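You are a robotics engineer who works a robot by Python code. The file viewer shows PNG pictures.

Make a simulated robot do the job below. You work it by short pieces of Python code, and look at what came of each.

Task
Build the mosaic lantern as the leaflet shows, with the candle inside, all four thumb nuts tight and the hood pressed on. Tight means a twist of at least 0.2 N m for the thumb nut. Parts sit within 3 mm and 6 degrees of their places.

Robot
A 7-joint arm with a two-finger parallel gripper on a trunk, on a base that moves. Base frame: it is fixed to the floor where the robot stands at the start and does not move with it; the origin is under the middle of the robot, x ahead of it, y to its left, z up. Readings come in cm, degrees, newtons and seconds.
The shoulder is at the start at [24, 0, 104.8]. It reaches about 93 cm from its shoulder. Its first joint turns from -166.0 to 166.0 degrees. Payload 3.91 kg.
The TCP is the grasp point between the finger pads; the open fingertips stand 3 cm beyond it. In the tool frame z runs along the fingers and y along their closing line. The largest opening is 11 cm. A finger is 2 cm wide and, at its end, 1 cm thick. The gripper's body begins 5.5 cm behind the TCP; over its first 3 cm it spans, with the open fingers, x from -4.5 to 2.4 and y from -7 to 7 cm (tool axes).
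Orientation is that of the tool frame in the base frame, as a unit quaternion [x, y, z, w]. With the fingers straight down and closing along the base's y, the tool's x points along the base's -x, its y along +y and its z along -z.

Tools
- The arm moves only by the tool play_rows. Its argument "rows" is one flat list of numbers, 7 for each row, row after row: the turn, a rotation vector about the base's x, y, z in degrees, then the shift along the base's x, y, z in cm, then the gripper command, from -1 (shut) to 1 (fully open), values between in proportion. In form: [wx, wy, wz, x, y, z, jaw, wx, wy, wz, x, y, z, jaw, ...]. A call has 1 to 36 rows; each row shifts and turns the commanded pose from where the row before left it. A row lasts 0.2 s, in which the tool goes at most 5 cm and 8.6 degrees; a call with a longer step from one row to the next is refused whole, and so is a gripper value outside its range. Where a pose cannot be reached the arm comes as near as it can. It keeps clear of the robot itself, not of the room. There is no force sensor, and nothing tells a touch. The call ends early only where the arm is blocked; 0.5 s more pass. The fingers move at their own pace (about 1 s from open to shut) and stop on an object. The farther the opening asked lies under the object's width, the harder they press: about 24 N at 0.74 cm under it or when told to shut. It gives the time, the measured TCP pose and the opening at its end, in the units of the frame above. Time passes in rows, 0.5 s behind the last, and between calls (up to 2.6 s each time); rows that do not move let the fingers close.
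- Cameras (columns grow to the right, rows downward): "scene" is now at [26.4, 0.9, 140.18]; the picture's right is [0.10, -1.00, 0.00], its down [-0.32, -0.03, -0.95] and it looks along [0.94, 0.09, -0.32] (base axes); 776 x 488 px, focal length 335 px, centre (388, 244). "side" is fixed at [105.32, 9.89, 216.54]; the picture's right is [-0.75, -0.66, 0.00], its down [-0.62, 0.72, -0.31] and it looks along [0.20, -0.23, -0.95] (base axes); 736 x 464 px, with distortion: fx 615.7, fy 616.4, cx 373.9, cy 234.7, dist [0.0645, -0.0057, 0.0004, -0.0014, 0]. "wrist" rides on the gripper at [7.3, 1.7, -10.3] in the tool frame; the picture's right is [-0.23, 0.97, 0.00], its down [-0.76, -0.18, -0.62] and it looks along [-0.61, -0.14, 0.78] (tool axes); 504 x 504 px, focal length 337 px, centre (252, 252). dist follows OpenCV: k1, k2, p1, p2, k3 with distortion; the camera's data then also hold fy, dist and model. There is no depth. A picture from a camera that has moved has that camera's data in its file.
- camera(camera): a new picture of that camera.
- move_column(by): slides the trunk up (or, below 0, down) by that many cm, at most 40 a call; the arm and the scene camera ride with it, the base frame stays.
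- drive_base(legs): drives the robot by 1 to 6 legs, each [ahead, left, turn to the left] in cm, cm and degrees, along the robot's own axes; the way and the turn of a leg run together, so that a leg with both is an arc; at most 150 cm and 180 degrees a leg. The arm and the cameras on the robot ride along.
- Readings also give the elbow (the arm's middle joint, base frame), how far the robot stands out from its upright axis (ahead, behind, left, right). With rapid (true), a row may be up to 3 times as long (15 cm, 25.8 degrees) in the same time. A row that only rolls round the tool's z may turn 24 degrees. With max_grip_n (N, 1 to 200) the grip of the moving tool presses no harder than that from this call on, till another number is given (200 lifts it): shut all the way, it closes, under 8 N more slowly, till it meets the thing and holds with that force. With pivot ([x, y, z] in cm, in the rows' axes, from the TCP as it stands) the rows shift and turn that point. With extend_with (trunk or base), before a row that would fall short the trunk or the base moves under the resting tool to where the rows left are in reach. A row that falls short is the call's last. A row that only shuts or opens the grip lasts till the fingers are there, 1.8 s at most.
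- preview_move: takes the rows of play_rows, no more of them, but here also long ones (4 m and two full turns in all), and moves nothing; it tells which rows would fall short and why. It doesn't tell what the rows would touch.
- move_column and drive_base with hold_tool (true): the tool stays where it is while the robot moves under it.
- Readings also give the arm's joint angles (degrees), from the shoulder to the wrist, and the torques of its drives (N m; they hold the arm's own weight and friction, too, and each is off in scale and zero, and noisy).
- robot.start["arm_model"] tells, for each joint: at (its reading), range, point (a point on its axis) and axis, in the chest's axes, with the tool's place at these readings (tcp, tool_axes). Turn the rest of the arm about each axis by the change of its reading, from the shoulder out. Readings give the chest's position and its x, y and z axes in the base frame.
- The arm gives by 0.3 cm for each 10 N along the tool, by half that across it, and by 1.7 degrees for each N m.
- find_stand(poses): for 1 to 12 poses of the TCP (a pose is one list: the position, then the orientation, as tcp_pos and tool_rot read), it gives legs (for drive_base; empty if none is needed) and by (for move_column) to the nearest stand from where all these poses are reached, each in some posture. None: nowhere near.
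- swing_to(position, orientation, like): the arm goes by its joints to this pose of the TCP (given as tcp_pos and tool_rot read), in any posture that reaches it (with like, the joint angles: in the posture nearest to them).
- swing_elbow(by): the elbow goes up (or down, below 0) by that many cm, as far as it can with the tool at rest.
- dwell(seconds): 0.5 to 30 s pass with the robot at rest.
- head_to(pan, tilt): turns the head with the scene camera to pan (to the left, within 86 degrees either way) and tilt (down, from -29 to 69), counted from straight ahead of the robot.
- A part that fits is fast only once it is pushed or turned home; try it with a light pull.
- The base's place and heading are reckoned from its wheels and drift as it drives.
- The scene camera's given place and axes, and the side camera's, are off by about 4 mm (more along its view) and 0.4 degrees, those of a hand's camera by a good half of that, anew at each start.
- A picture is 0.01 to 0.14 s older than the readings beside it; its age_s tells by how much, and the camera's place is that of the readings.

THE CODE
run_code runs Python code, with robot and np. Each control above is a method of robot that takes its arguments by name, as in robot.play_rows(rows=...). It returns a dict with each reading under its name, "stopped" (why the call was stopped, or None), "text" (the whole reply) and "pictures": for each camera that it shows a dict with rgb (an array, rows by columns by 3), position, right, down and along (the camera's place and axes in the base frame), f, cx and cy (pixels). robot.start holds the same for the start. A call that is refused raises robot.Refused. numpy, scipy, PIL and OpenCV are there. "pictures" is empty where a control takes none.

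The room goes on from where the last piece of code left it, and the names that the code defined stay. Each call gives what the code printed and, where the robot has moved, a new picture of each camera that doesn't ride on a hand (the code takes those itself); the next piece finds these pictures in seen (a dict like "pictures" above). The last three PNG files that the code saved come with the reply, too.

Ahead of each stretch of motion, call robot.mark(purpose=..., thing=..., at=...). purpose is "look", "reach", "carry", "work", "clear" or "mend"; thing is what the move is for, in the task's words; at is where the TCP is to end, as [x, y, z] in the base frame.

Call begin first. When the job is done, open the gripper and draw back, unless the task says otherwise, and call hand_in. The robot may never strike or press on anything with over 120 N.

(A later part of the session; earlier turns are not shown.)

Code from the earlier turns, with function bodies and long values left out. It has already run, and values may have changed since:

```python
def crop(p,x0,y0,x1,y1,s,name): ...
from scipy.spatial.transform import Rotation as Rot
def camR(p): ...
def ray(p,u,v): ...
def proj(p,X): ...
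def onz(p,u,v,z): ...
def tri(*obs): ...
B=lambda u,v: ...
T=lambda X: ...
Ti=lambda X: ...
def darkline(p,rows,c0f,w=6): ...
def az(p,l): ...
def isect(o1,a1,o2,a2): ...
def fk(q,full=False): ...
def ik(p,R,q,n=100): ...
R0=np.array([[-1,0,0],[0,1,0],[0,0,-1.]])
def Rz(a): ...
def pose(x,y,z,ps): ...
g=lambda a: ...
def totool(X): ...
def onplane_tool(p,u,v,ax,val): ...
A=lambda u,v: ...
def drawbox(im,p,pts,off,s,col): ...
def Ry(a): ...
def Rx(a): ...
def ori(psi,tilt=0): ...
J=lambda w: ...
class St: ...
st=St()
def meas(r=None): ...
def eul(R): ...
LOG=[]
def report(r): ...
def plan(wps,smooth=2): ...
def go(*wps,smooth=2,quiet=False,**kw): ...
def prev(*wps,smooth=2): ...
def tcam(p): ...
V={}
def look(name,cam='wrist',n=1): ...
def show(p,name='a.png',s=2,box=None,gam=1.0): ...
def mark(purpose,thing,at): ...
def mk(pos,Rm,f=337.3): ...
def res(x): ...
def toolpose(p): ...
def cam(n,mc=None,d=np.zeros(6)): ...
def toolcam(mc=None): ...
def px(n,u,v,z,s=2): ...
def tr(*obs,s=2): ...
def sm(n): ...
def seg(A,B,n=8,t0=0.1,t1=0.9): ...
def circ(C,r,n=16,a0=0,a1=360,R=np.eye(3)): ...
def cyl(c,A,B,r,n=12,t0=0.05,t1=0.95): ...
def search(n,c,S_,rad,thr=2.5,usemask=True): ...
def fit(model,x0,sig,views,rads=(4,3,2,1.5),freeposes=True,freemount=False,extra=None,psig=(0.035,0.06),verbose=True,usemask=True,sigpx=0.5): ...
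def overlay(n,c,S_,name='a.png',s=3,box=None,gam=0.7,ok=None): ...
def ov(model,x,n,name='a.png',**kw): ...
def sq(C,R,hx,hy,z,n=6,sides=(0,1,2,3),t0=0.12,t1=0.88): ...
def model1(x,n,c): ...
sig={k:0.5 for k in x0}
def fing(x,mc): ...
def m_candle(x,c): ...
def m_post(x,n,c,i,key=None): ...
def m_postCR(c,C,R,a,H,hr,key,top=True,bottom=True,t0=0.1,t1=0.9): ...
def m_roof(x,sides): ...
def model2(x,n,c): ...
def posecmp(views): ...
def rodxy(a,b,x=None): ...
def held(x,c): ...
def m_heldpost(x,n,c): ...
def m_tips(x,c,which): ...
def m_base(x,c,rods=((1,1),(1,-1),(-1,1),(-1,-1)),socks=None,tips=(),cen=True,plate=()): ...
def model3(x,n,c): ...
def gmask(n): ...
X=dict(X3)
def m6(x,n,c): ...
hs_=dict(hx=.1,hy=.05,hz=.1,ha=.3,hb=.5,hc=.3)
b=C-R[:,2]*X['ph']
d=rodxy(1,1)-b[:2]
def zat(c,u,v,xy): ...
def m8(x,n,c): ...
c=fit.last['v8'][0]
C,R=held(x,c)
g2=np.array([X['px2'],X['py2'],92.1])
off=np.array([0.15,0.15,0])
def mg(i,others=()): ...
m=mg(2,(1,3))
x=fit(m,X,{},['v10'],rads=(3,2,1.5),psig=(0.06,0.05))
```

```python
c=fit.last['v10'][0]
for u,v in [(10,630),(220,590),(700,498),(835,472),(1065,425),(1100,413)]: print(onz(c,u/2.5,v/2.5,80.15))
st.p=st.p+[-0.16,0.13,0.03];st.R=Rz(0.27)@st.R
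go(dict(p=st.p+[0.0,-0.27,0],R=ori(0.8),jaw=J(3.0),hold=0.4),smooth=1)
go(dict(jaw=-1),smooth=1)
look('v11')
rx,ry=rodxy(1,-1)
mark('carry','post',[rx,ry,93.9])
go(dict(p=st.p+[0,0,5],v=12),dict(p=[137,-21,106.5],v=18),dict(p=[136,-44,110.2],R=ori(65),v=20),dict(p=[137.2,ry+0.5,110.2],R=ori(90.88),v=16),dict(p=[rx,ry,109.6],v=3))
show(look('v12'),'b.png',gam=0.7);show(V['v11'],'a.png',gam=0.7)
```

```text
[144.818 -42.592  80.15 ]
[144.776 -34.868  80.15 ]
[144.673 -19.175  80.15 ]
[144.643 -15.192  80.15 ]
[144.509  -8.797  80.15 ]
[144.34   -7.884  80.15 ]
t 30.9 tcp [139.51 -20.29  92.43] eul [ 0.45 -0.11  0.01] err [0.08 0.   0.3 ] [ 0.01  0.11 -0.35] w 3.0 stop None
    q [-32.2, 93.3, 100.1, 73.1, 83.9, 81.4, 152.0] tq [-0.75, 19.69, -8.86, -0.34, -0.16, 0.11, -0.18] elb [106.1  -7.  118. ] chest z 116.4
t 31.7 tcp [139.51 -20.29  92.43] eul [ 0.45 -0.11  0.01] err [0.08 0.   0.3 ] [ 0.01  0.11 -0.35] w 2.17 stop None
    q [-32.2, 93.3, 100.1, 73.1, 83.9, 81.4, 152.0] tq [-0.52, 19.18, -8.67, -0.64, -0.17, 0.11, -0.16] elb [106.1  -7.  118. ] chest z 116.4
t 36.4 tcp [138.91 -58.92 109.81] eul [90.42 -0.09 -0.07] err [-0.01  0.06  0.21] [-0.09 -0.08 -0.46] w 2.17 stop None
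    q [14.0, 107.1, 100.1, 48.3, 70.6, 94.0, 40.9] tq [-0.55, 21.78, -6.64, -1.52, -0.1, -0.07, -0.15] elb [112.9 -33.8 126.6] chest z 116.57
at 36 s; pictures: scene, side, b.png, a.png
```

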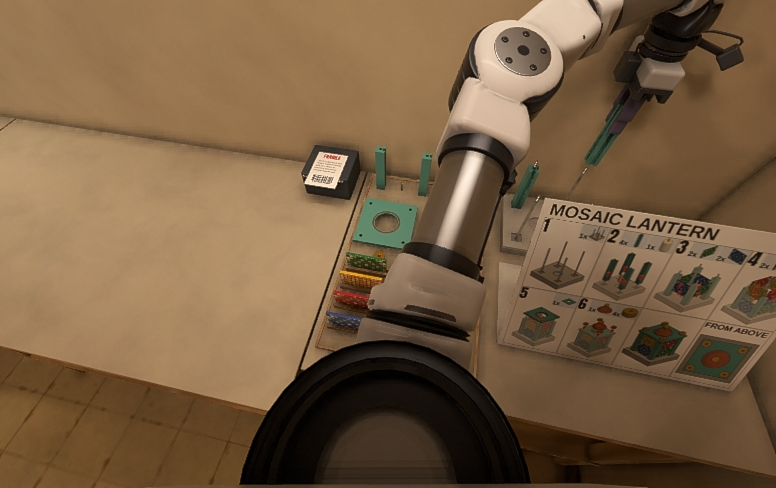

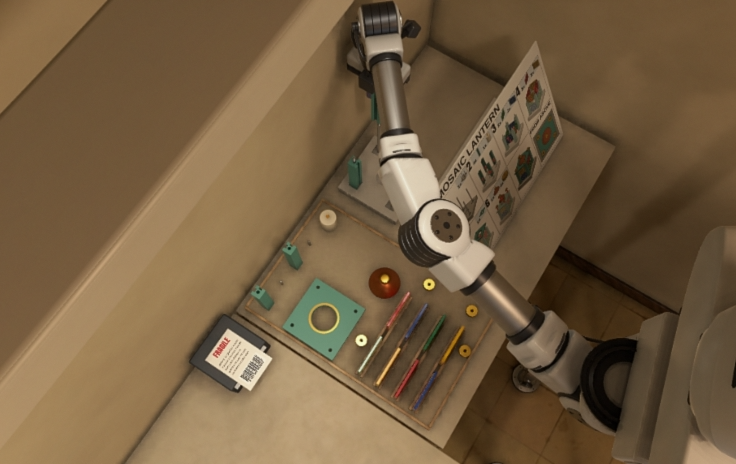

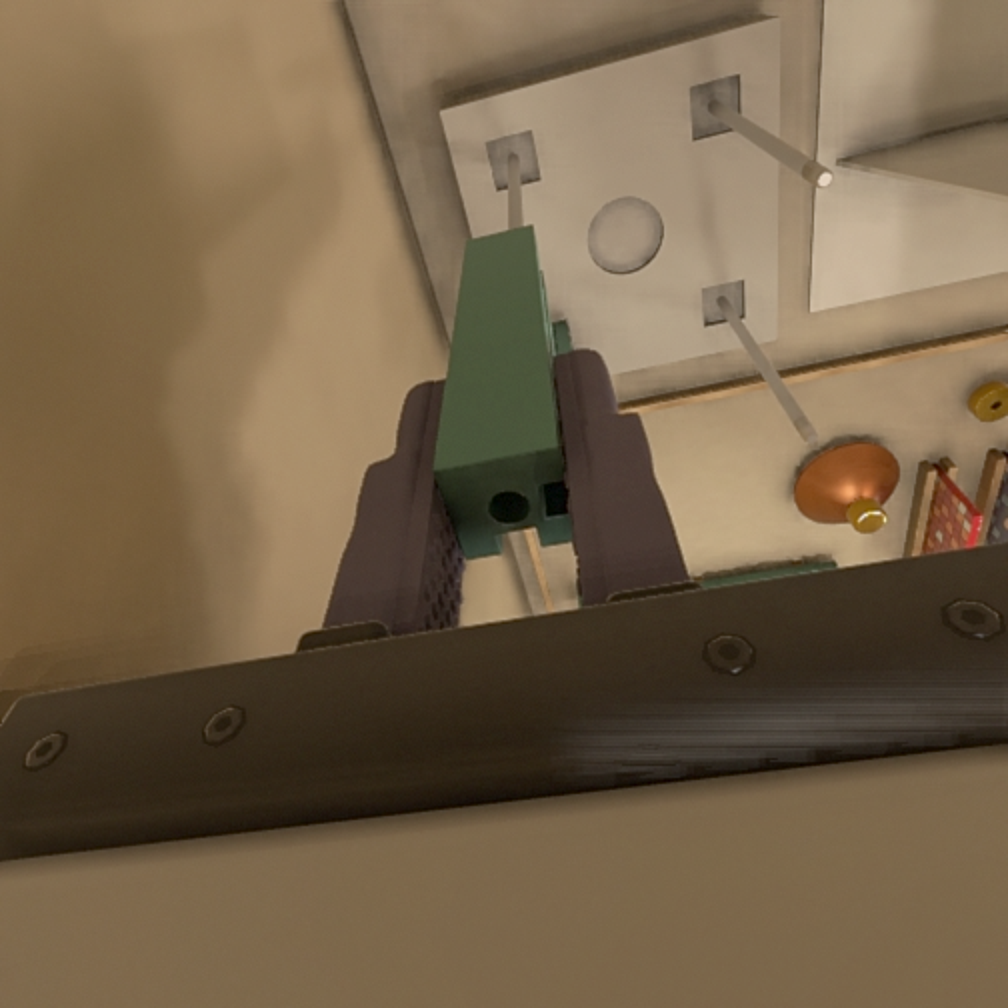

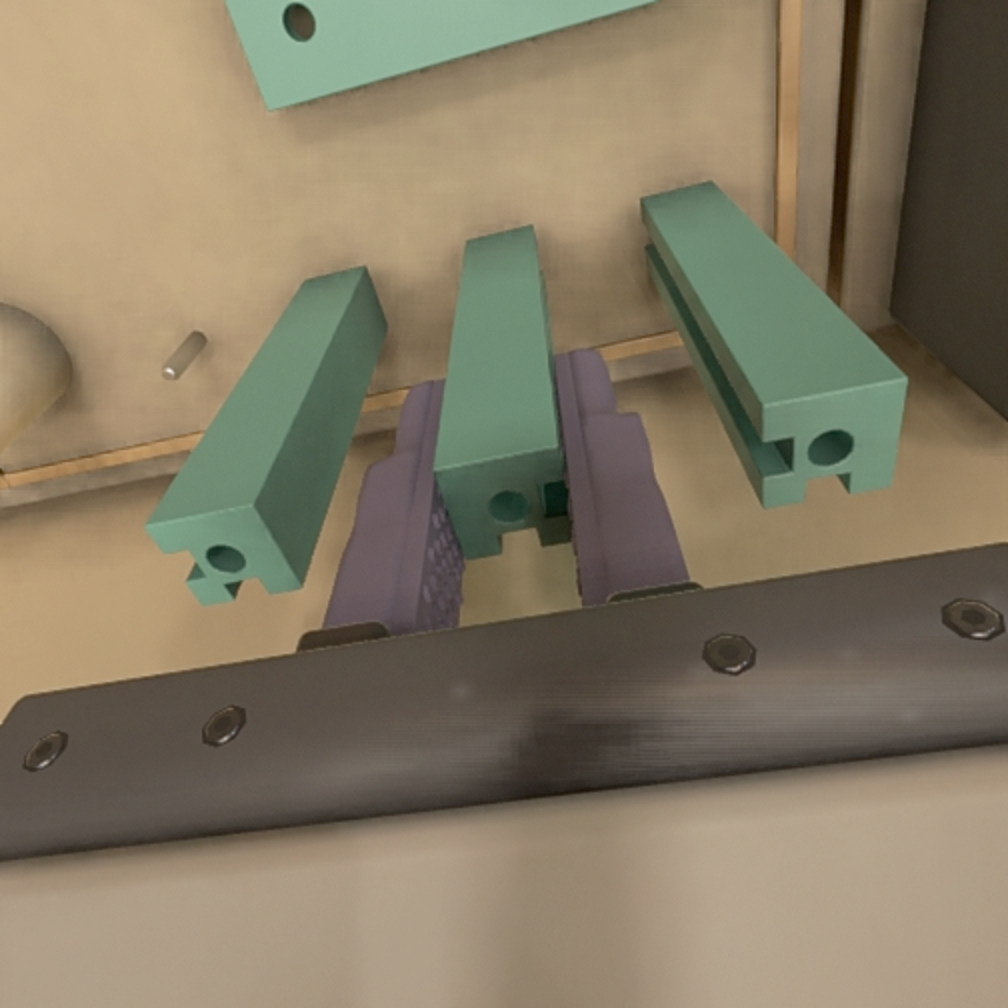

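```python
def held(x,c,k='h'):
    Rh=Rot.from_rotvec(np.radians([x[k+'a'],x[k+'b'],x[k+'c']])).as_matrix()
    R=c['R']@Rh@R0.T;C=c['t']+c['R']@np.array([x[k+'x'],x[k+'y'],x[k+'z']]);return C,R
def m_heldpost(x,n,c,k='h'):
    C,R=held(x,c,k);return m_postCR(c,C,R,x['a'],x['ph'],x['hr'],(n,'h'))
def m_rod(x,c,a,b,z0=0.5,z1=None,n=14):
    P=np.r_[rodxy(a,b,x),x['bz']];return [cyl(c,P+[0,0,z0],P+[0,0,z1 or x['rh']-0.3],x['rr'],n)]
def model4(x,n,c):
    if n in('v0','v1','v2','v3','v4','v5'): return model3(x,n,c)
    if n=='v7': o=m_heldpost(x,n,c)+m_base(x,c,rods=((1,-1),),socks=((1,1),(1,-1),(-1,-1)),tips=[(1,-1)])+m_candle(x,c)
    if n=='v9': o=m_base(x,c,rods=((1,-1),),socks=((1,-1),(-1,-1)))+m_candle(x,c)
    if n=='v10': o=m_post(x,n,c,1)+m_post(x,n,c,2)+m_post(x,n,c,3)
    if n=='v11': o=m_post(x,n,c,1)+m_heldpost(x,n,c,'i')+m_post(x,n,c,3)
    if n=='v12': o=m_heldpost(x,n,c,'i')+m_base(x,c,rods=((-1,-1),(-1,1)),socks=((1,-1),(-1,-1),(-1,1)))+m_rod(x,c,1,-1,0.5,8,8)+[circ(np.r_[rodxy(-1,-1,x),x['bz']+x['rt']],x['rtr'],8)]
    return np.concatenate(o)
x0=dict(X);x0.update(ix=0.05,iy=0,iz=-0.6,ia=0,ib=0,ic=0,rt=14.25,rtr=0.2,fz=2.9)
sig.update(ix=.3,iy=.3,iz=.3,ia=1,ib=1,ic=1,rt=.3,rtr=.05)
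vs=['v0','v1','v2','v3','v4','v5','v7','v9','v10','v11','v12']
X4=fit(model4,x0,sig,vs,rads=(3,2,1.5),freemount=True,extra=fing,psig=(0.04,0.05))
ov(model4,X4,'v12','a.png',s=4,box=(170,0,470,300))
posecmp(['v10','v11','v12'])
c=fit.last['v12'][0];C,R=held(X4,c,'i');print('top',C,'bottom',C-R[:,2]*X4['ph'],'rod',rodxy(1,-1,X4),Rot.from_matrix(R).as_euler('xyz',degrees=True))
```

```text
pz=93.036(0.099)  ph=12.518(0.023)  a=1.082(0.002)  hr=0.354(0.002)  ra=0.647(0.088)  rx=126.894(0.028)  ry=-18.962(0.023)  rz=82.072(0.105)  rs=6.573(0.010)  rhr=0.352(0.007)  pitch=4.982(0.005)  bx=133.736(0.024)  by=-53.985(0.022)  bz=82.629(0.101)  byaw=0.784(0.054)  hs=1.178(0.003)  rh=14.242(0.026)  rr=0.286(0.003)  cr=2.034(0.005)  px1=139.335(0.030)  py1=-14.835(0.024)  pa1=0.653(0.164)  px2=139.390(0.027)  py2=-20.323(0.020)  pa2=0.625(0.175)  px3=139.452(0.026)  py3=-25.814(0.018)  pa3=0.365(0.148)  px4=139.511(0.026)  py4=-31.300(0.019)  pa4=0.217(0.337)  fw=0.912(0.011)  fz=2.962(0.098)  cx=138.546(0.022)  cy=-37.776(0.018)  cz=85.432(0.101)  crr=1.872(0.004)  hx=-0.122(0.037)  hy=-0.029(0.013)  hz=-0.703(0.104)  ha=-0.065(0.052)  hb=0.126(0.115)  hc=0.270(0.245)  ix=0.063(0.041)  iy=-0.023(0.014)  iz=-0.762(0.105)  ia=0.076(0.063)  ib=0.039(0.127)  ic=0.143(0.290)  rt=13.526(0.054)  rtr=0.167(0.015)
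mount [-0.104 -0.099  0.235 -0.002  0.239  0.048] [0.019 0.013 0.098 0.024 0.027 0.044]
   v0 n 30 / 42 med|e| 0.18 [ 0.03  -0.001  0.031 -0.013 -0.055  0.014]
   v1 n 284 / 434 med|e| 0.10 [ 0.016 -0.005  0.026 -0.007  0.002 -0.011]
   v2 n 297 / 465 med|e| 0.12 [ 0.051 -0.031  0.009 -0.006  0.001  0.054]
   v3 n 178 / 396 med|e| 0.13 [-0.034  0.029 -0.014 -0.022 -0.001 -0.022]
   v4 n 131 / 168 med|e| 0.13 [ 0.012  0.07   0.012  0.024  0.002 -0.013]
   v5 n 167 / 197 med|e| 0.16 [-0.103 -0.012 -0.025  0.008  0.052 -0.042]
   v7 n 139 / 169 med|e| 0.11 [-0.058 -0.011  0.012  0.009  0.018 -0.006]
   v9 n 89 / 100 med|e| 0.11 [-0.028  0.077  0.015  0.046 -0.023 -0.006]
   v10 n 136 / 144 med|e| 0.13 [-0.001 -0.042  0.04   0.049 -0.029 -0.02 ]
   v11 n 132 / 144 med|e| 0.15 [-0.034 -0.005 -0.083  0.015 -0.017  0.038]
   v12 n 175 / 192 med|e| 0.11 [ 0.152 -0.07  -0.026 -0.066 -0.1   -0.001]
v10 fit [139.43 -20.05  92.15] reply-fit [ 0.   -0.    0.04] [-0.13  0.02  0.06] pic-fit [-0.    0.09 -0.12] [ 0.04  0.04 -0.02] cmd-fit [ 0.15 -0.11 -0.05] [-0.03 -0.11 -0.26]
v11 fit [139.48 -20.29  92.25] reply-fit [ 0.03 -0.    0.18] [-0.03  0.04  0.04] pic-fit [ 0.04  0.01 -0.01] [ 0.   -0.01 -0.11] cmd-fit [-0.05 -0.01 -0.12] [-0.04 -0.07  0.39]
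v12 fit [139.02 -58.86 109.73] reply-fit [-0.12 -0.06  0.08] [0.04 0.06 0.02] pic-fit [-0.19  0.2  -0.02] [ 0.09  0.14 -0.01] cmd-fit [-0.11 -0.11 -0.13] [0.12 0.13 0.47]
top [139.045 -58.923 110.496] bottom [139.09  -58.958  97.979] rod [138.786 -58.898] [-0.206  0.162 90.263]
at 36 s; pictures: a.png
```

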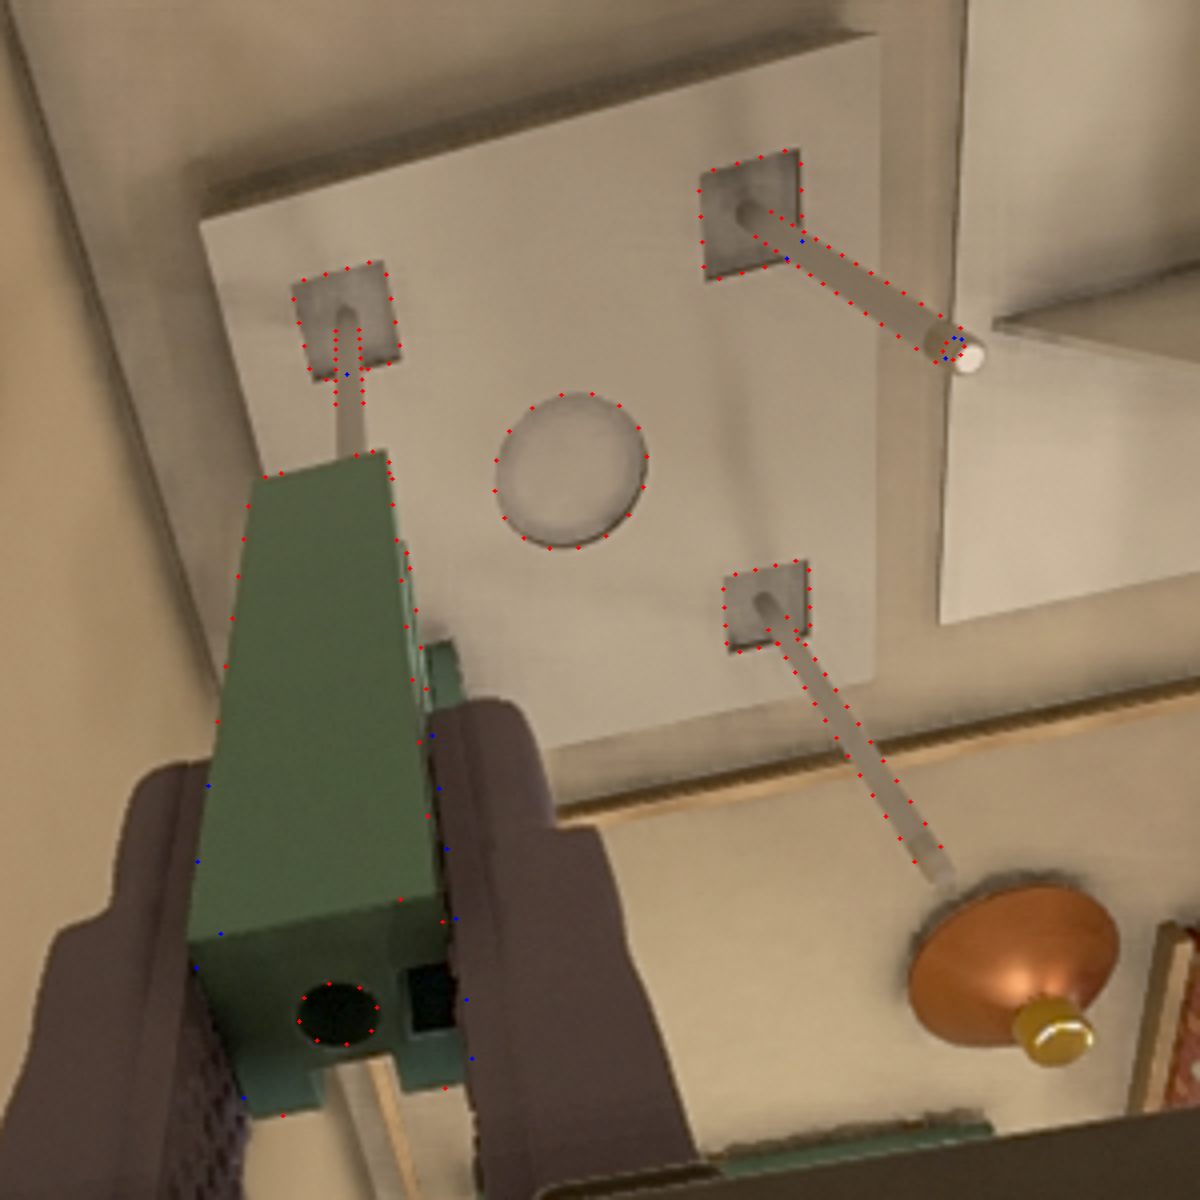

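```python
MC=fit.mc.copy();X=dict(X4);X['rt']=14.3
def m12(x,n,c): return np.concatenate(m_heldpost(x,n,c,'i')+m_base(x,c,rods=((-1,-1),(-1,1)),socks=((1,-1),(-1,-1),(-1,1)))+m_rod(x,c,1,-1,0.5,8,8))
def postfit(m,n,k,ab,free=True,x=None):
    x=fit(m,x or X,{k+q:s for q,s in zip('xyzabc',(.1,.05,.1,.3,.3,.3))} if free else {},[n],rads=(2,1.5,1.5),psig=(0.15,0.1))
    c=fit.last[n][0];C,R=held(x,c,k);b=C-R[:,2]*x['ph'];d=rodxy(*ab,x)-b[:2]
    print('tcp',c['t'],'top',C,'bottom',b,'corr',d,'rot',Rot.from_matrix(R).as_euler('xyz',degrees=True));return x,b,d,R
x,b,d,R=postfit(m12,'v12','i',(1,-1))
go(dict(p=st.p+[d[0],d[1],97.25-b[2]],R=Rz(0.4)@st.R,v=2),smooth=1)
look('v13');x,b,d,R=postfit(m12,'v13','i',(1,-1),False,x)
ov(m12,x,'v13','a.png',s=4,box=(170,0,470,300))
```

```text
ix=0.058(0.035)  iy=-0.020(0.011)  iz=-0.769(0.046)  ia=0.088(0.074)  ib=0.052(0.126)  ic=0.100(0.248)
   v12 n 169 / 184 med|e| 0.09 [ 0.181 -0.094 -0.059 -0.008 -0.041  0.016]
tcp [139.053 -58.887 109.702] top [139.073 -58.943 110.471] bottom [139.107 -58.969  97.953] corr [-0.322  0.07 ] rot [-0.159  0.118 90.324]
t 37.2 tcp [138.68 -58.91 109.08] eul [90.91 -0.    0.  ] err [ 0.08 -0.01  0.18] [ 0.    0.   -0.37] w 2.17 stop None
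    q [13.1, 106.9, 100.2, 50.5, 70.6, 93.0, 39.2] tq [-0.56, 22.21, -7.35, -1.78, -0.29, 0.04, -0.16] elb [113.  -33.6 126.4] chest z 116.57

   v13 n 171 / 184 med|e| 0.11 [ 0.096 -0.123 -0.133  0.008 -0.075  0.047]
tcp [138.704 -58.907 108.961] top [138.724 -58.964 109.73 ] bottom [138.757 -58.979  97.212] corr [0.029 0.081] rot [-0.149  0.071 90.799]
at 37 s; pictures: scene, side, a.png
```

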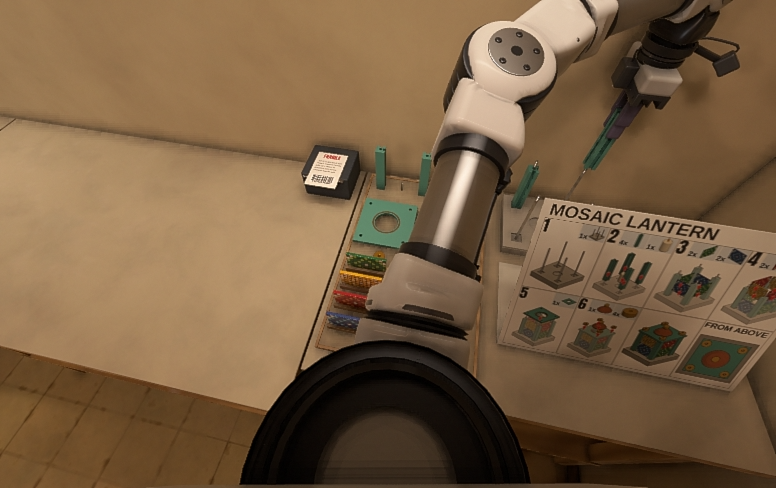

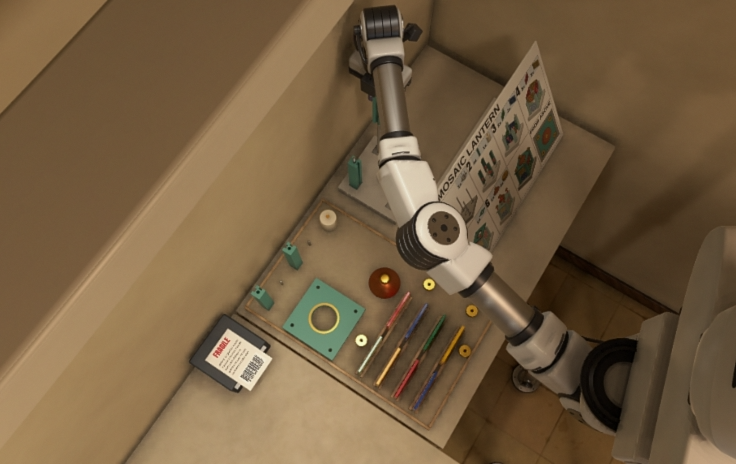

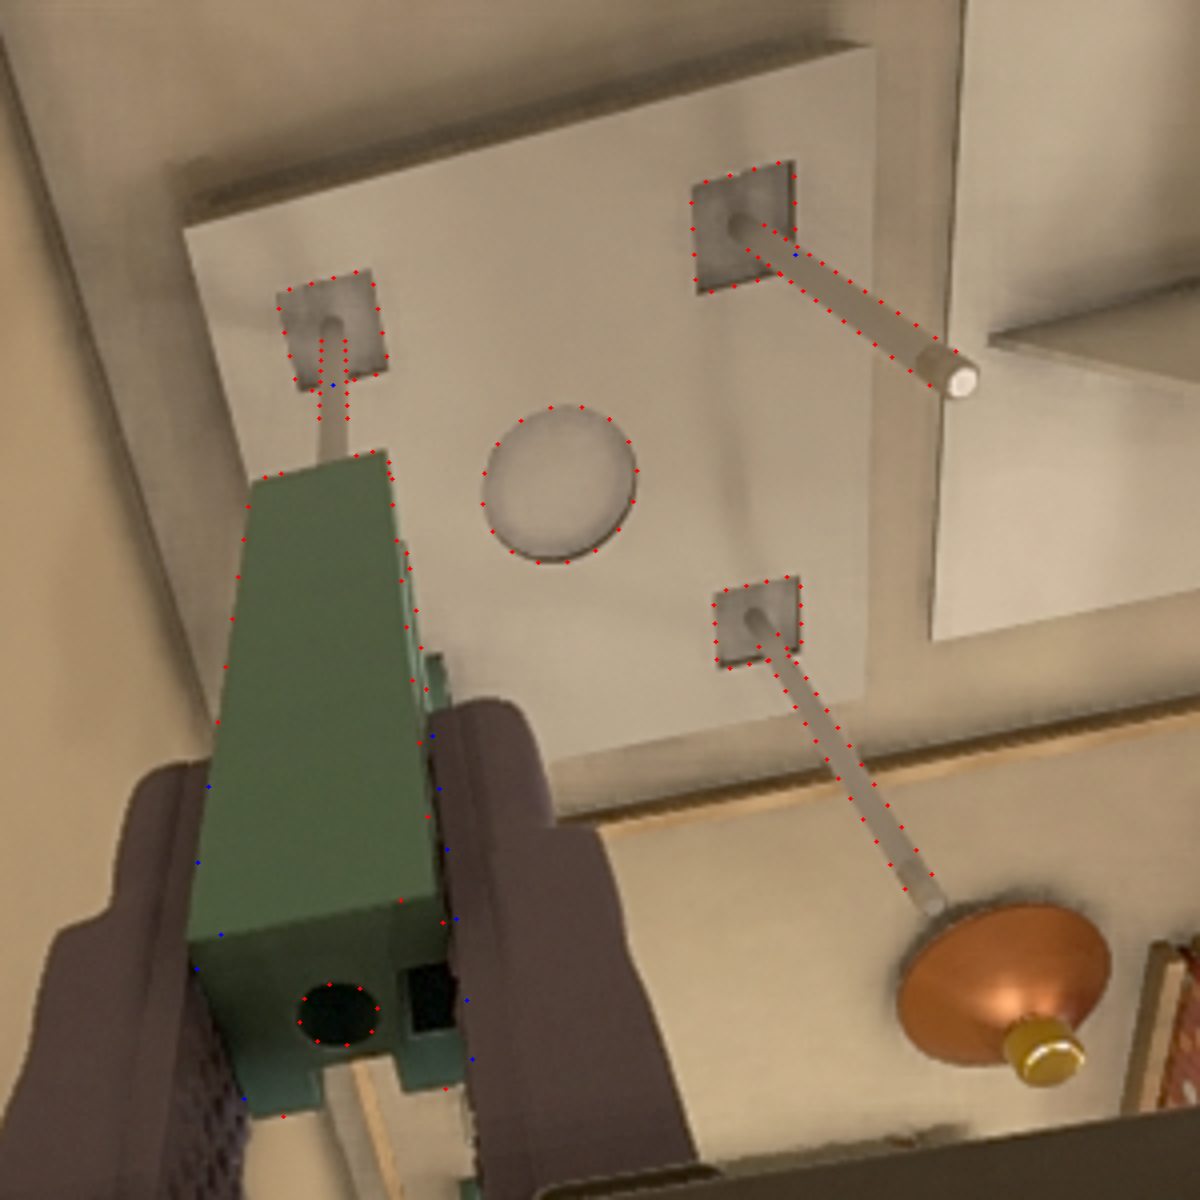

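```python
go(dict(p=st.p+[d[0],d[1],-0.15],hold=0.3),dict(p=st.p+[d[0],d[1],-2.0],v=2.5),smooth=1)
look('v14');x2,b,d,R=postfit(m12,'v14','i',(1,-1),True,x)
assert abs(x2['iz']-x['iz'])<0.15 and b[2]<95.5
go(dict(p=st.p+[d[0]*0.5,d[1]*0.5,83.0-b[2]],v=8),dict(p=st.p+[d[0]*0.5,d[1]*0.5,82.2-b[2]],v=1.5))
look('v15')
def m15(x,n,c): return np.concatenate(m_heldpost(x,n,c,'i')+m_base(x,c,rods=((-1,-1),(-1,1)),socks=((-1,-1),(-1,1))))
x3,b,d,R=postfit(m15,'v15','i',(1,-1),True,x)
ov(m15,x3,'v15','a.png',s=2.5)
```

```text
t 38.8 tcp [138.55 -58.75 107.  ] eul [90.91 -0.09 -0.07] err [-0.08  0.07  0.1 ] [-0.09 -0.08 -0.37] w 2.17 stop None
    q [12.2, 105.5, 100.7, 52.5, 71.3, 91.1, 38.4] tq [-0.99, 21.49, -6.76, -1.87, -0.17, 0.05, -0.14] elb [113.2 -33.2 125.7] chest z 116.57
ix=0.055(0.036)  iy=-0.024(0.012)  iz=-0.760(0.046)  ia=0.077(0.075)  ib=0.040(0.127)  ic=0.120(0.246)
   v14 n 171 / 184 med|e| 0.09 [ 0.167 -0.139 -0.102  0.002 -0.09   0.023]
tcp [138.661 -58.783 106.884] top [138.684 -58.836 107.643] bottom [138.726 -58.857  95.126] corr [ 0.06  -0.041] rot [-0.188  0.099 90.77 ]
t 41.4 tcp [138.58 -58.79  93.99] eul [90.91 -0.09 -0.07] err [-0.07  0.05  0.02] [-0.09 -0.08 -0.37] w 2.17 stop None
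    q [11.4, 95.9, 105.1, 55.9, 76.6, 80.9, 36.4] tq [-0.49, 21.41, -7.76, -0.83, -0.09, -0.02, -0.17] elb [114.2 -32.2 119.9] chest z 116.57
ix=0.053(0.037)  iy=-0.008(0.014)  iz=-0.758(0.051)  ia=0.266(0.106)  ib=-0.079(0.134)  ic=0.142(0.257)
   v15 n 102 / 152 med|e| 0.16 [ 0.129 -0.084  0.03   0.003  0.002  0.018]
tcp [138.731 -58.857  94.019] top [138.738 -58.909  94.778] bottom [138.815 -58.908  82.26 ] corr [-0.029  0.009] rot [-0.351 -0.002 90.717]
at 41 s; pictures: scene, side, a.png
```

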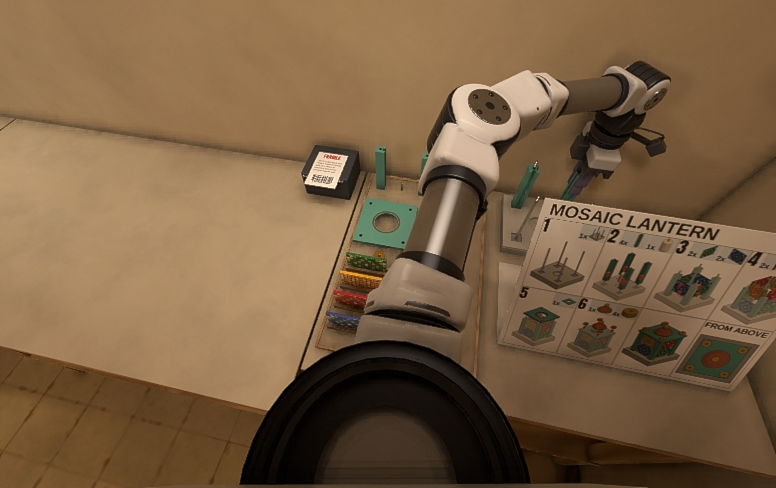

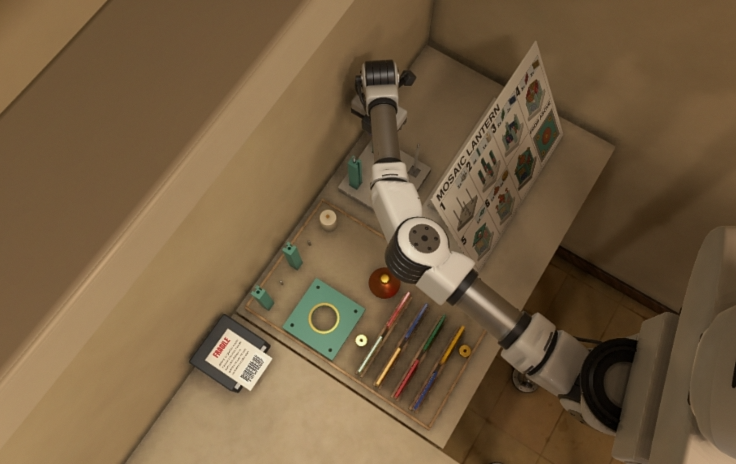

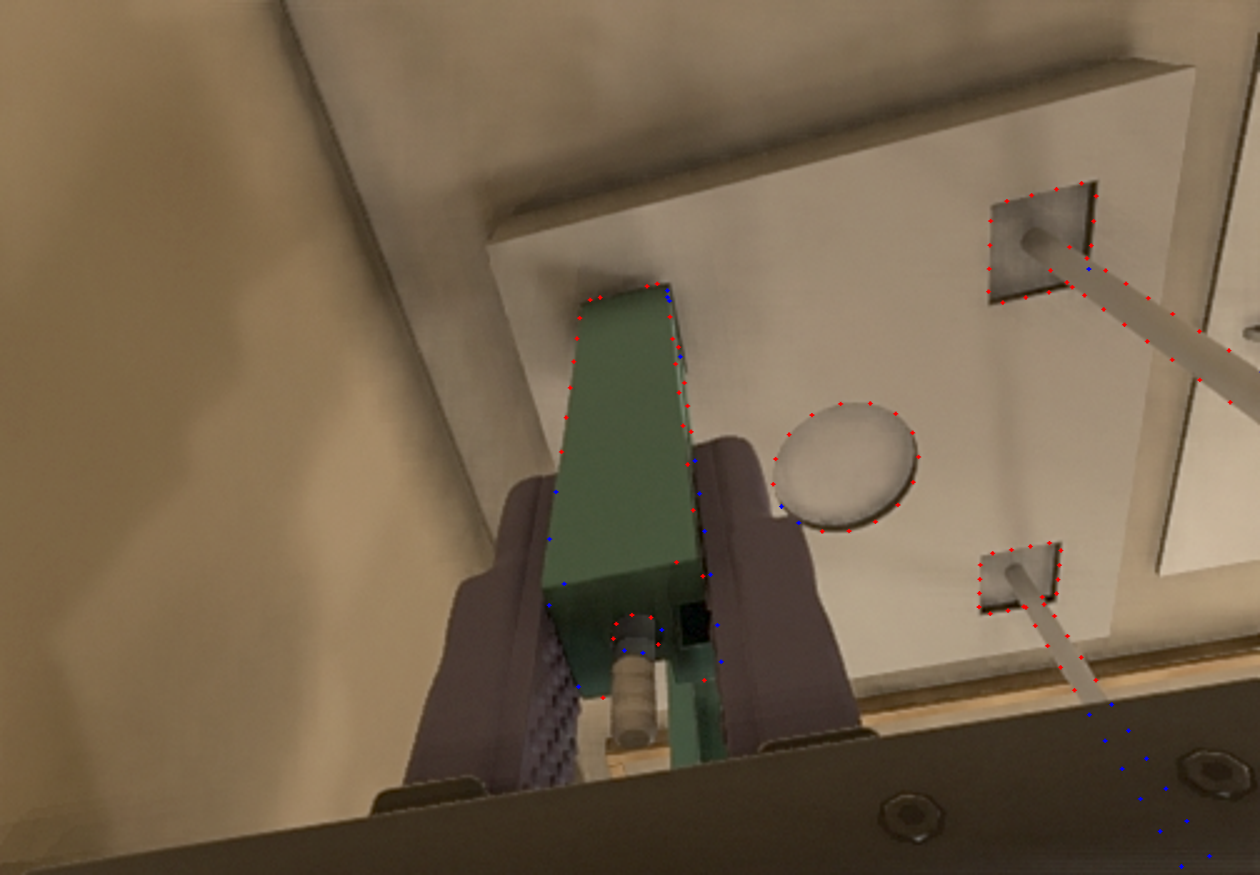

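```python
go(dict(p=st.p+[0,0,-0.05],jaw=J(3.8),hold=0.4),smooth=1)
look('v16')
g1=np.array([X['px1'],X['py1'],92.1])
mark('reach','post',g1)
go(dict(p=[st.p[0],st.p[1],101.8],v=14),dict(p=[136.3,-55,103],v=16),dict(p=[136.3,-22,101],R=ori(1.0),v=20,w=42),dict(p=np.r_[g1[:2]-[0.05,0.03],98.5],v=14),dict(hold=0.2),dict(p=g1-[0.05,0.03,0.1],v=10))
look('v17')
m=mg(1,(3,));x=fit(m,X,{},['v17'],rads=(3,2,1.5),psig=(0.1,0.05));posecmp(['v17'])
ov(m,x,'v17','a.png',s=2.5)
```

```text
t 42.2 tcp [138.71 -58.76  94.05] eul [90.91 -0.09 -0.07] err [0.05 0.09 0.13] [-0.09 -0.08 -0.37] w 3.77 stop None
    q [11.2, 95.9, 105.0, 56.1, 76.6, 80.9, 36.3] tq [-0.6, 21.61, -7.52, -1.7, -0.19, 0.1, -0.16] elb [114.4 -32.1 119.6] chest z 116.57
t 47.4 tcp [139.03 -14.78  92.02] eul [ 0.9  -0.02 -0.23] err [-0.25  0.08  0.02] [-0.23  0.01 -0.1 ] w 3.77 stop None
    q [-36.4, 92.4, 99.6, 70.9, 84.4, 81.7, 157.9] tq [-0.43, 19.63, -8.54, -0.65, -0.09, 0.03, -0.16] elb [104.5  -4.8 117.5] chest z 116.56

   v17 n 78 / 96 med|e| 0.13 [ 0.008  0.057 -0.047  0.002 -0.019  0.02 ]
v17 fit [139.06 -14.67  91.98] reply-fit [-0.03 -0.11  0.04] [0.02 0.04 0.02] pic-fit [ 0.01 -0.    0.05] [-0.02 -0.   -0.06] cmd-fit [ 0.23 -0.2   0.02] [0.25 0.03 0.12]
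at 47 s; pictures: scene, side, a.png
```

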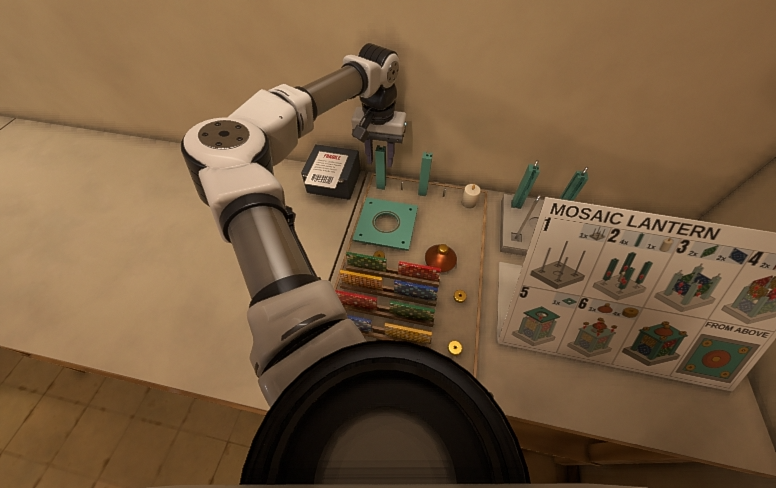

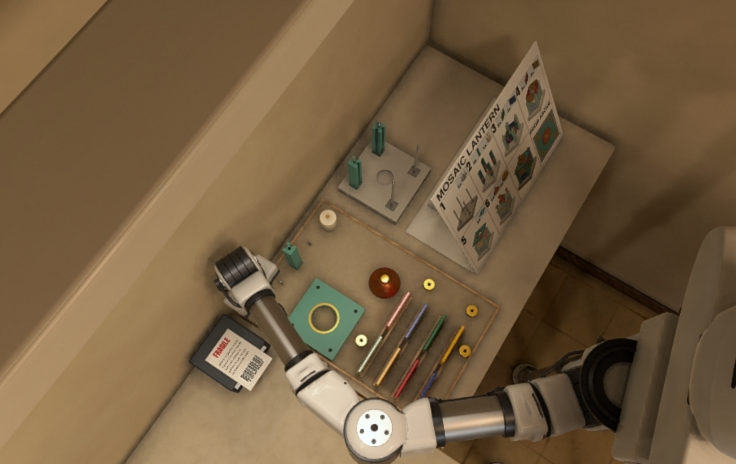

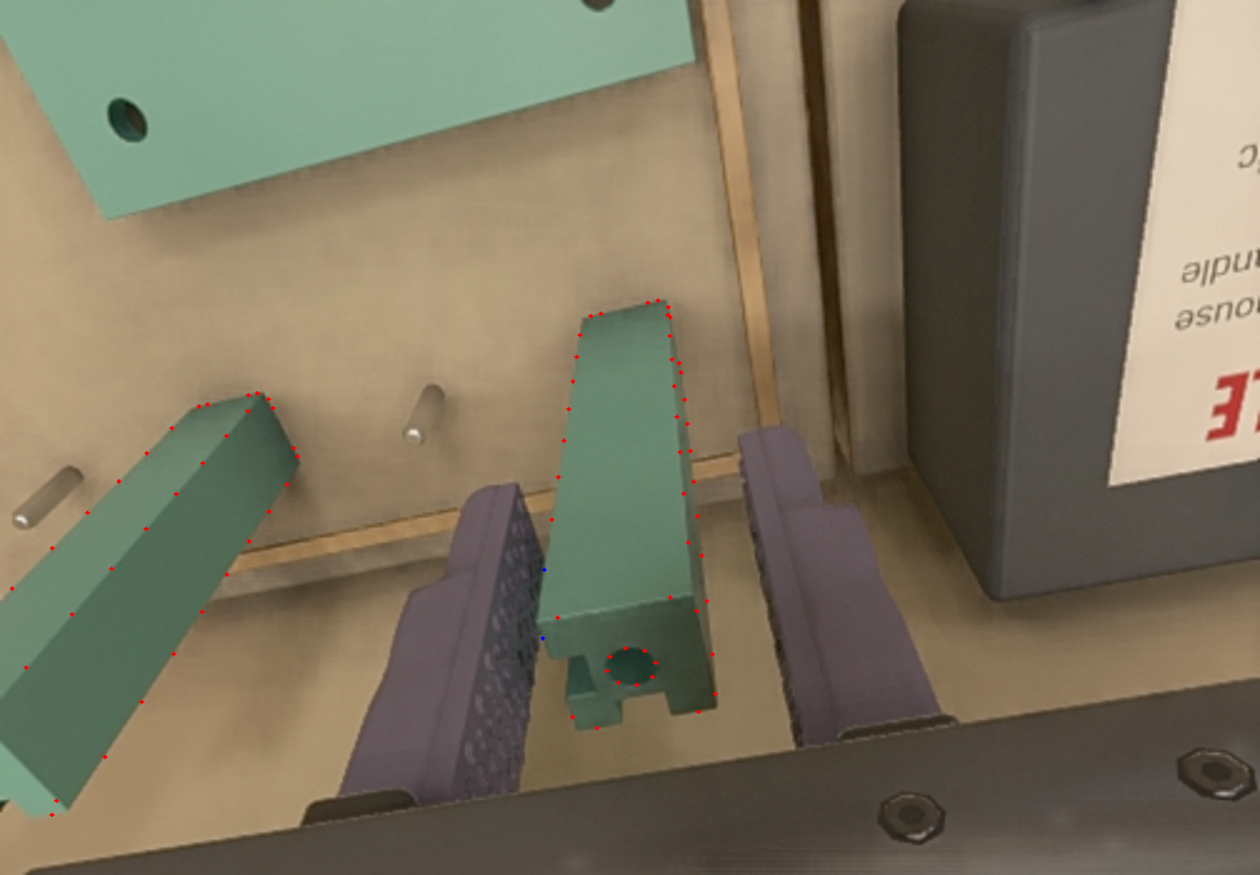

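```python
go(dict(p=st.p+[0.24,-0.15,0],jaw=J(3.0),hold=0.4),smooth=1)
go(dict(jaw=-1),smooth=1)
look('v18')
rx,ry=rodxy(-1,-1)
mark('carry','post',[rx,ry,93.9])
go(dict(p=st.p+[0,0,5],v=12),dict(p=[135,-20,106.5],v=18),dict(p=[130.5,-44,110.2],R=ori(65),v=20),dict(p=[rx,ry+1,110.0],R=ori(91.1),v=16),dict(p=[rx,ry,109.3],v=2.5))
look('v19')
def m18(x,n,c): return np.concatenate(m_heldpost(x,n,c,'j')+m_post(x,n,c,3))
X.update(jx=0,jy=0,jz=-0.95,ja=0,jb=0,jc=0)
x=fit(m18,X,dict(jx=.3,jy=.1,jz=.3,ja=.5,jb=.5,jc=.5),['v18'],rads=(3,2,1.5),psig=(0.06,0.05))
def m19(x,n,c): return np.concatenate(m_heldpost(x,n,c,'j')+m_base(x,c,rods=(),socks=((-1,-1),))+m_rod(x,c,-1,-1,0.5,8,8)+m_set(x,n,c,1,-1)+m_set(x,n,c,1,1))
X['ptop']=94.75;x['ptop']=94.75
def m_set(x,n,c,a,b,rod=True):
    C=np.r_[rodxy(a,b,x),x['ptop']];o=m_postCR(c,C,Rz(x['byaw']),x['a'],x['ptop']-x['bz'],x['hr'],(n,a,b),top=False,bottom=False)
    o.append(sq(C,Rz(x['byaw']),x['a'],x['a'],0,2,t0=0.14,t1=0.86))
    if rod:o+=m_rod(x,c,a,b,12.6,13.9,3)
    return o
x,b,d,R=postfit(m19,'v19','j',(-1,-1),True,x)
ov(m19,x,'v19','a.png',s=2.5)
```

```text
t 48.2 tcp [139.38 -14.91  92.12] eul [ 0.9  -0.02 -0.23] err [-0.15  0.11  0.12] [-0.23  0.01 -0.1 ] w 2.99 stop None
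    q [-35.8, 92.4, 99.5, 70.1, 84.3, 81.8, 158.1] tq [-0.56, 20.14, -8.61, -0.77, -0.12, 0.12, -0.18] elb [105.1  -5.4 117.3] chest z 116.56
t 48.9 tcp [139.38 -14.88  92.13] eul [ 0.9  -0.01 -0.11] err [-0.14  0.14  0.13] [-0.11  0.01 -0.1 ] w 2.19 stop None
    q [-35.7, 92.4, 99.5, 70.1, 84.3, 81.8, 158.0] tq [-0.37, 19.68, -8.61, 0.19, -0.33, 0.05, -0.22] elb [105.1  -5.4 117.3] chest z 116.56
t 53.6 tcp [128.86 -58.82 109.44] eul [90.99  0.15 -0.17] err [0.04 0.21 0.14] [ 0.15 -0.17 -0.11] w 2.19 stop None
    q [1.6, 110.9, 94.7, 79.8, 68.9, 89.4, 21.4] tq [-0.7, 17.82, -9.03, -2.09, -0.1, -0.03, -0.18] elb [112.  -26.8 129.1] chest z 116.55
jx=0.029(0.045)  jy=-0.022(0.012)  jz=-0.923(0.055)  ja=-0.047(0.073)  jb=0.027(0.160)  jc=-0.061(0.316)
   v18 n 69 / 96 med|e| 0.15 [-0.035 -0.041  0.055 -0.002 -0.017  0.001]
jx=-0.000(0.034)  jy=-0.022(0.011)  jz=-0.913(0.043)  ja=-0.016(0.073)  jb=0.116(0.124)  jc=-0.075(0.239)
   v19 n 136 / 172 med|e| 0.20 [ 0.238 -0.092 -0.002 -0.054  0.03  -0.006]
tcp [129.044 -58.806 109.379] top [129.064 -58.806 110.292] bottom [129.087 -58.816  97.775] corr [-0.264 -0.219] rot [-0.104  0.046 90.971]
at 54 s; pictures: scene, side, a.png
```

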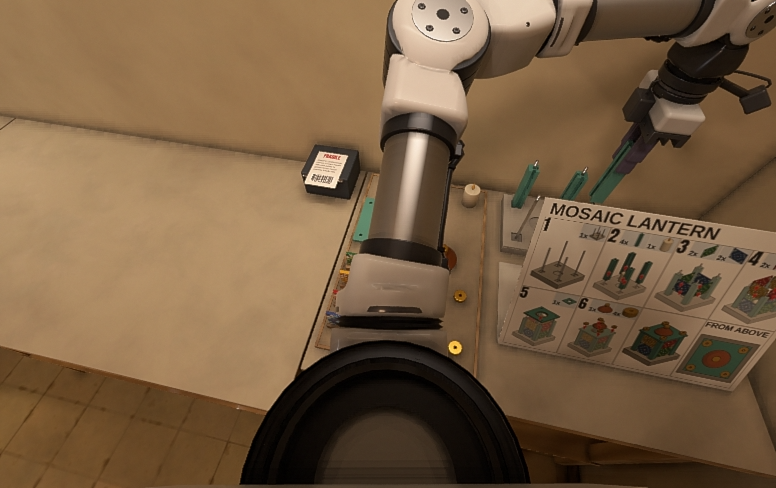

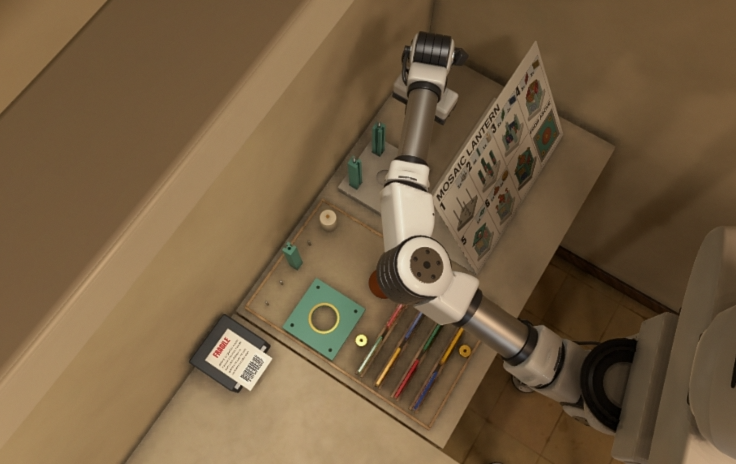

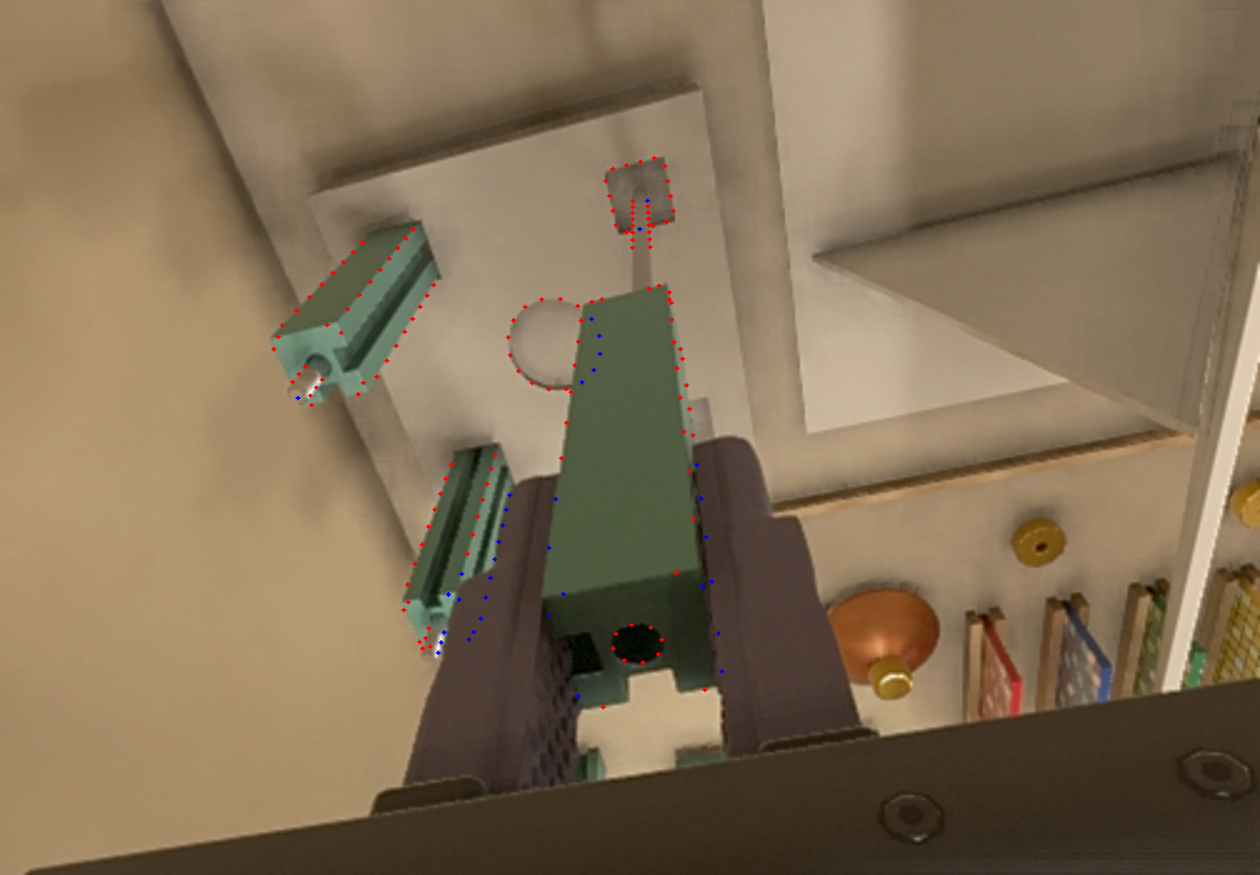

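```python
c=fit.last['v19'][0]
for z in(106,106.5):print([onz(c,u/2.5,v/2.5,z).round(2) for u,v in[(1163,690),(1243,200),(1180,685),(1259,245)]])
go(dict(p=st.p+[d[0],d[1],97.25-b[2]],R=Rz(-0.15)@st.R,v=2),smooth=1)
look('v20');x,b,d,R=postfit(m19,'v20','j',(-1,-1),False,x)
assert np.linalg.norm(d)<0.2
go(dict(p=st.p+[d[0],d[1],-0.1],hold=0.3),dict(p=st.p+[d[0],d[1],-2.0],v=2.5),smooth=1)
look('v21');x2,b,d,R=postfit(m19,'v21','j',(-1,-1),True,x)
assert abs(x2['jz']-x['jz'])<0.15 and b[2]<95.5
go(dict(p=st.p+[d[0]*0.5,d[1]*0.5,83.0-b[2]],v=8),dict(p=st.p+[d[0]*0.5,d[1]*0.5,82.2-b[2]],v=1.5))
look('v22')
def m22(x,n,c): return np.concatenate(m_heldpost(x,n,c,'j')+m_set(x,n,c,1,-1)+m_set(x,n,c,1,1)+[circ([x['bx'],x['by'],x['bz']],x['cr'],12)])
x3,b,d,R=postfit(m22,'v22','j',(-1,-1),True,x)
ov(m22,x3,'v22','a.png',s=2.5)
```

```text
[array([118.93, -51.73, 106.  ]), array([119.44, -61.69, 106.  ]), array([118.6, -51.8, 106. ]), array([119.07, -60.98, 106.  ])]
[array([119.25, -52.26, 106.5 ]), array([119.74, -61.86, 106.5 ]), array([118.93, -52.34, 106.5 ]), array([119.38, -61.18, 106.5 ])]
t 54.3 tcp [128.6  -59.   108.76] eul [90.74  0.15 -0.17] err [ 0.04  0.26 -0.02] [ 0.15 -0.17 -0.21] w 2.19 stop None
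    q [1.6, 110.6, 94.9, 80.7, 69.2, 88.8, 20.7] tq [-0.64, 17.95, -8.82, -2.53, -0.21, -0.03, -0.14] elb [112.  -27.1 128.5] chest z 116.55

   v20 n 136 / 172 med|e| 0.19 [ 0.201 -0.08  -0.013 -0.081  0.043  0.02 ]
tcp [128.711 -58.975 108.771] top [128.731 -58.976 109.684] bottom [128.756 -58.98   97.167] corr [ 0.067 -0.055] rot [-0.114  0.017 90.894]
t 55.9 tcp [128.45 -59.2  107.09] eul [90.83  0.36 -0.6 ] err [-0.18  0.11  0.31] [ 0.37 -0.59 -0.12] w 2.19 stop None
    q [1.6, 109.4, 96.0, 81.7, 70.5, 87.3, 20.0] tq [0.86, 17.24, -9.1, -1.9, -0.61, -0.01, -0.16] elb [112.5 -26.9 128.1] chest z 116.55
jx=-0.009(0.034)  jy=-0.023(0.011)  jz=-0.895(0.043)  ja=-0.004(0.074)  jb=-0.006(0.124)  jc=-0.062(0.244)
   v21 n 73 / 172 med|e| 0.26 [ 0.113 -0.008 -0.2    0.011 -0.001 -0.025]
tcp [128.549 -58.797 106.852] top [128.565 -58.793 107.747] bottom [128.663 -58.717  95.229] corr [ 0.16  -0.318] rot [-0.454 -0.343 90.822]
t 58.4 tcp [128.68 -59.13  93.89] eul [90.91 -0.16  0.01] err [-0.02  0.34  0.14] [-0.16  0.01 -0.04] w 2.19 stop None
    q [2.4, 99.6, 103.9, 83.7, 78.6, 77.4, 18.1] tq [2.48, 16.95, -10.45, -0.47, -0.52, -1.17, -0.22] elb [114.  -26.9 121.7] chest z 116.55
jx=-0.008(0.036)  jy=-0.026(0.012)  jz=-0.875(0.044)  ja=-0.002(0.080)  jb=-0.038(0.141)  jc=-0.006(0.243)
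   v22 n 45 / 136 med|e| 0.15 [-0.018  0.051  0.026 -0.004 -0.011  0.007]
tcp [128.642 -58.957  93.874] top [128.669 -58.946  94.749] bottom [128.643 -58.967  82.231] corr [ 0.18  -0.067] rot [ 0.122  0.094 90.875]
at 58 s; pictures: scene, side, a.png
```

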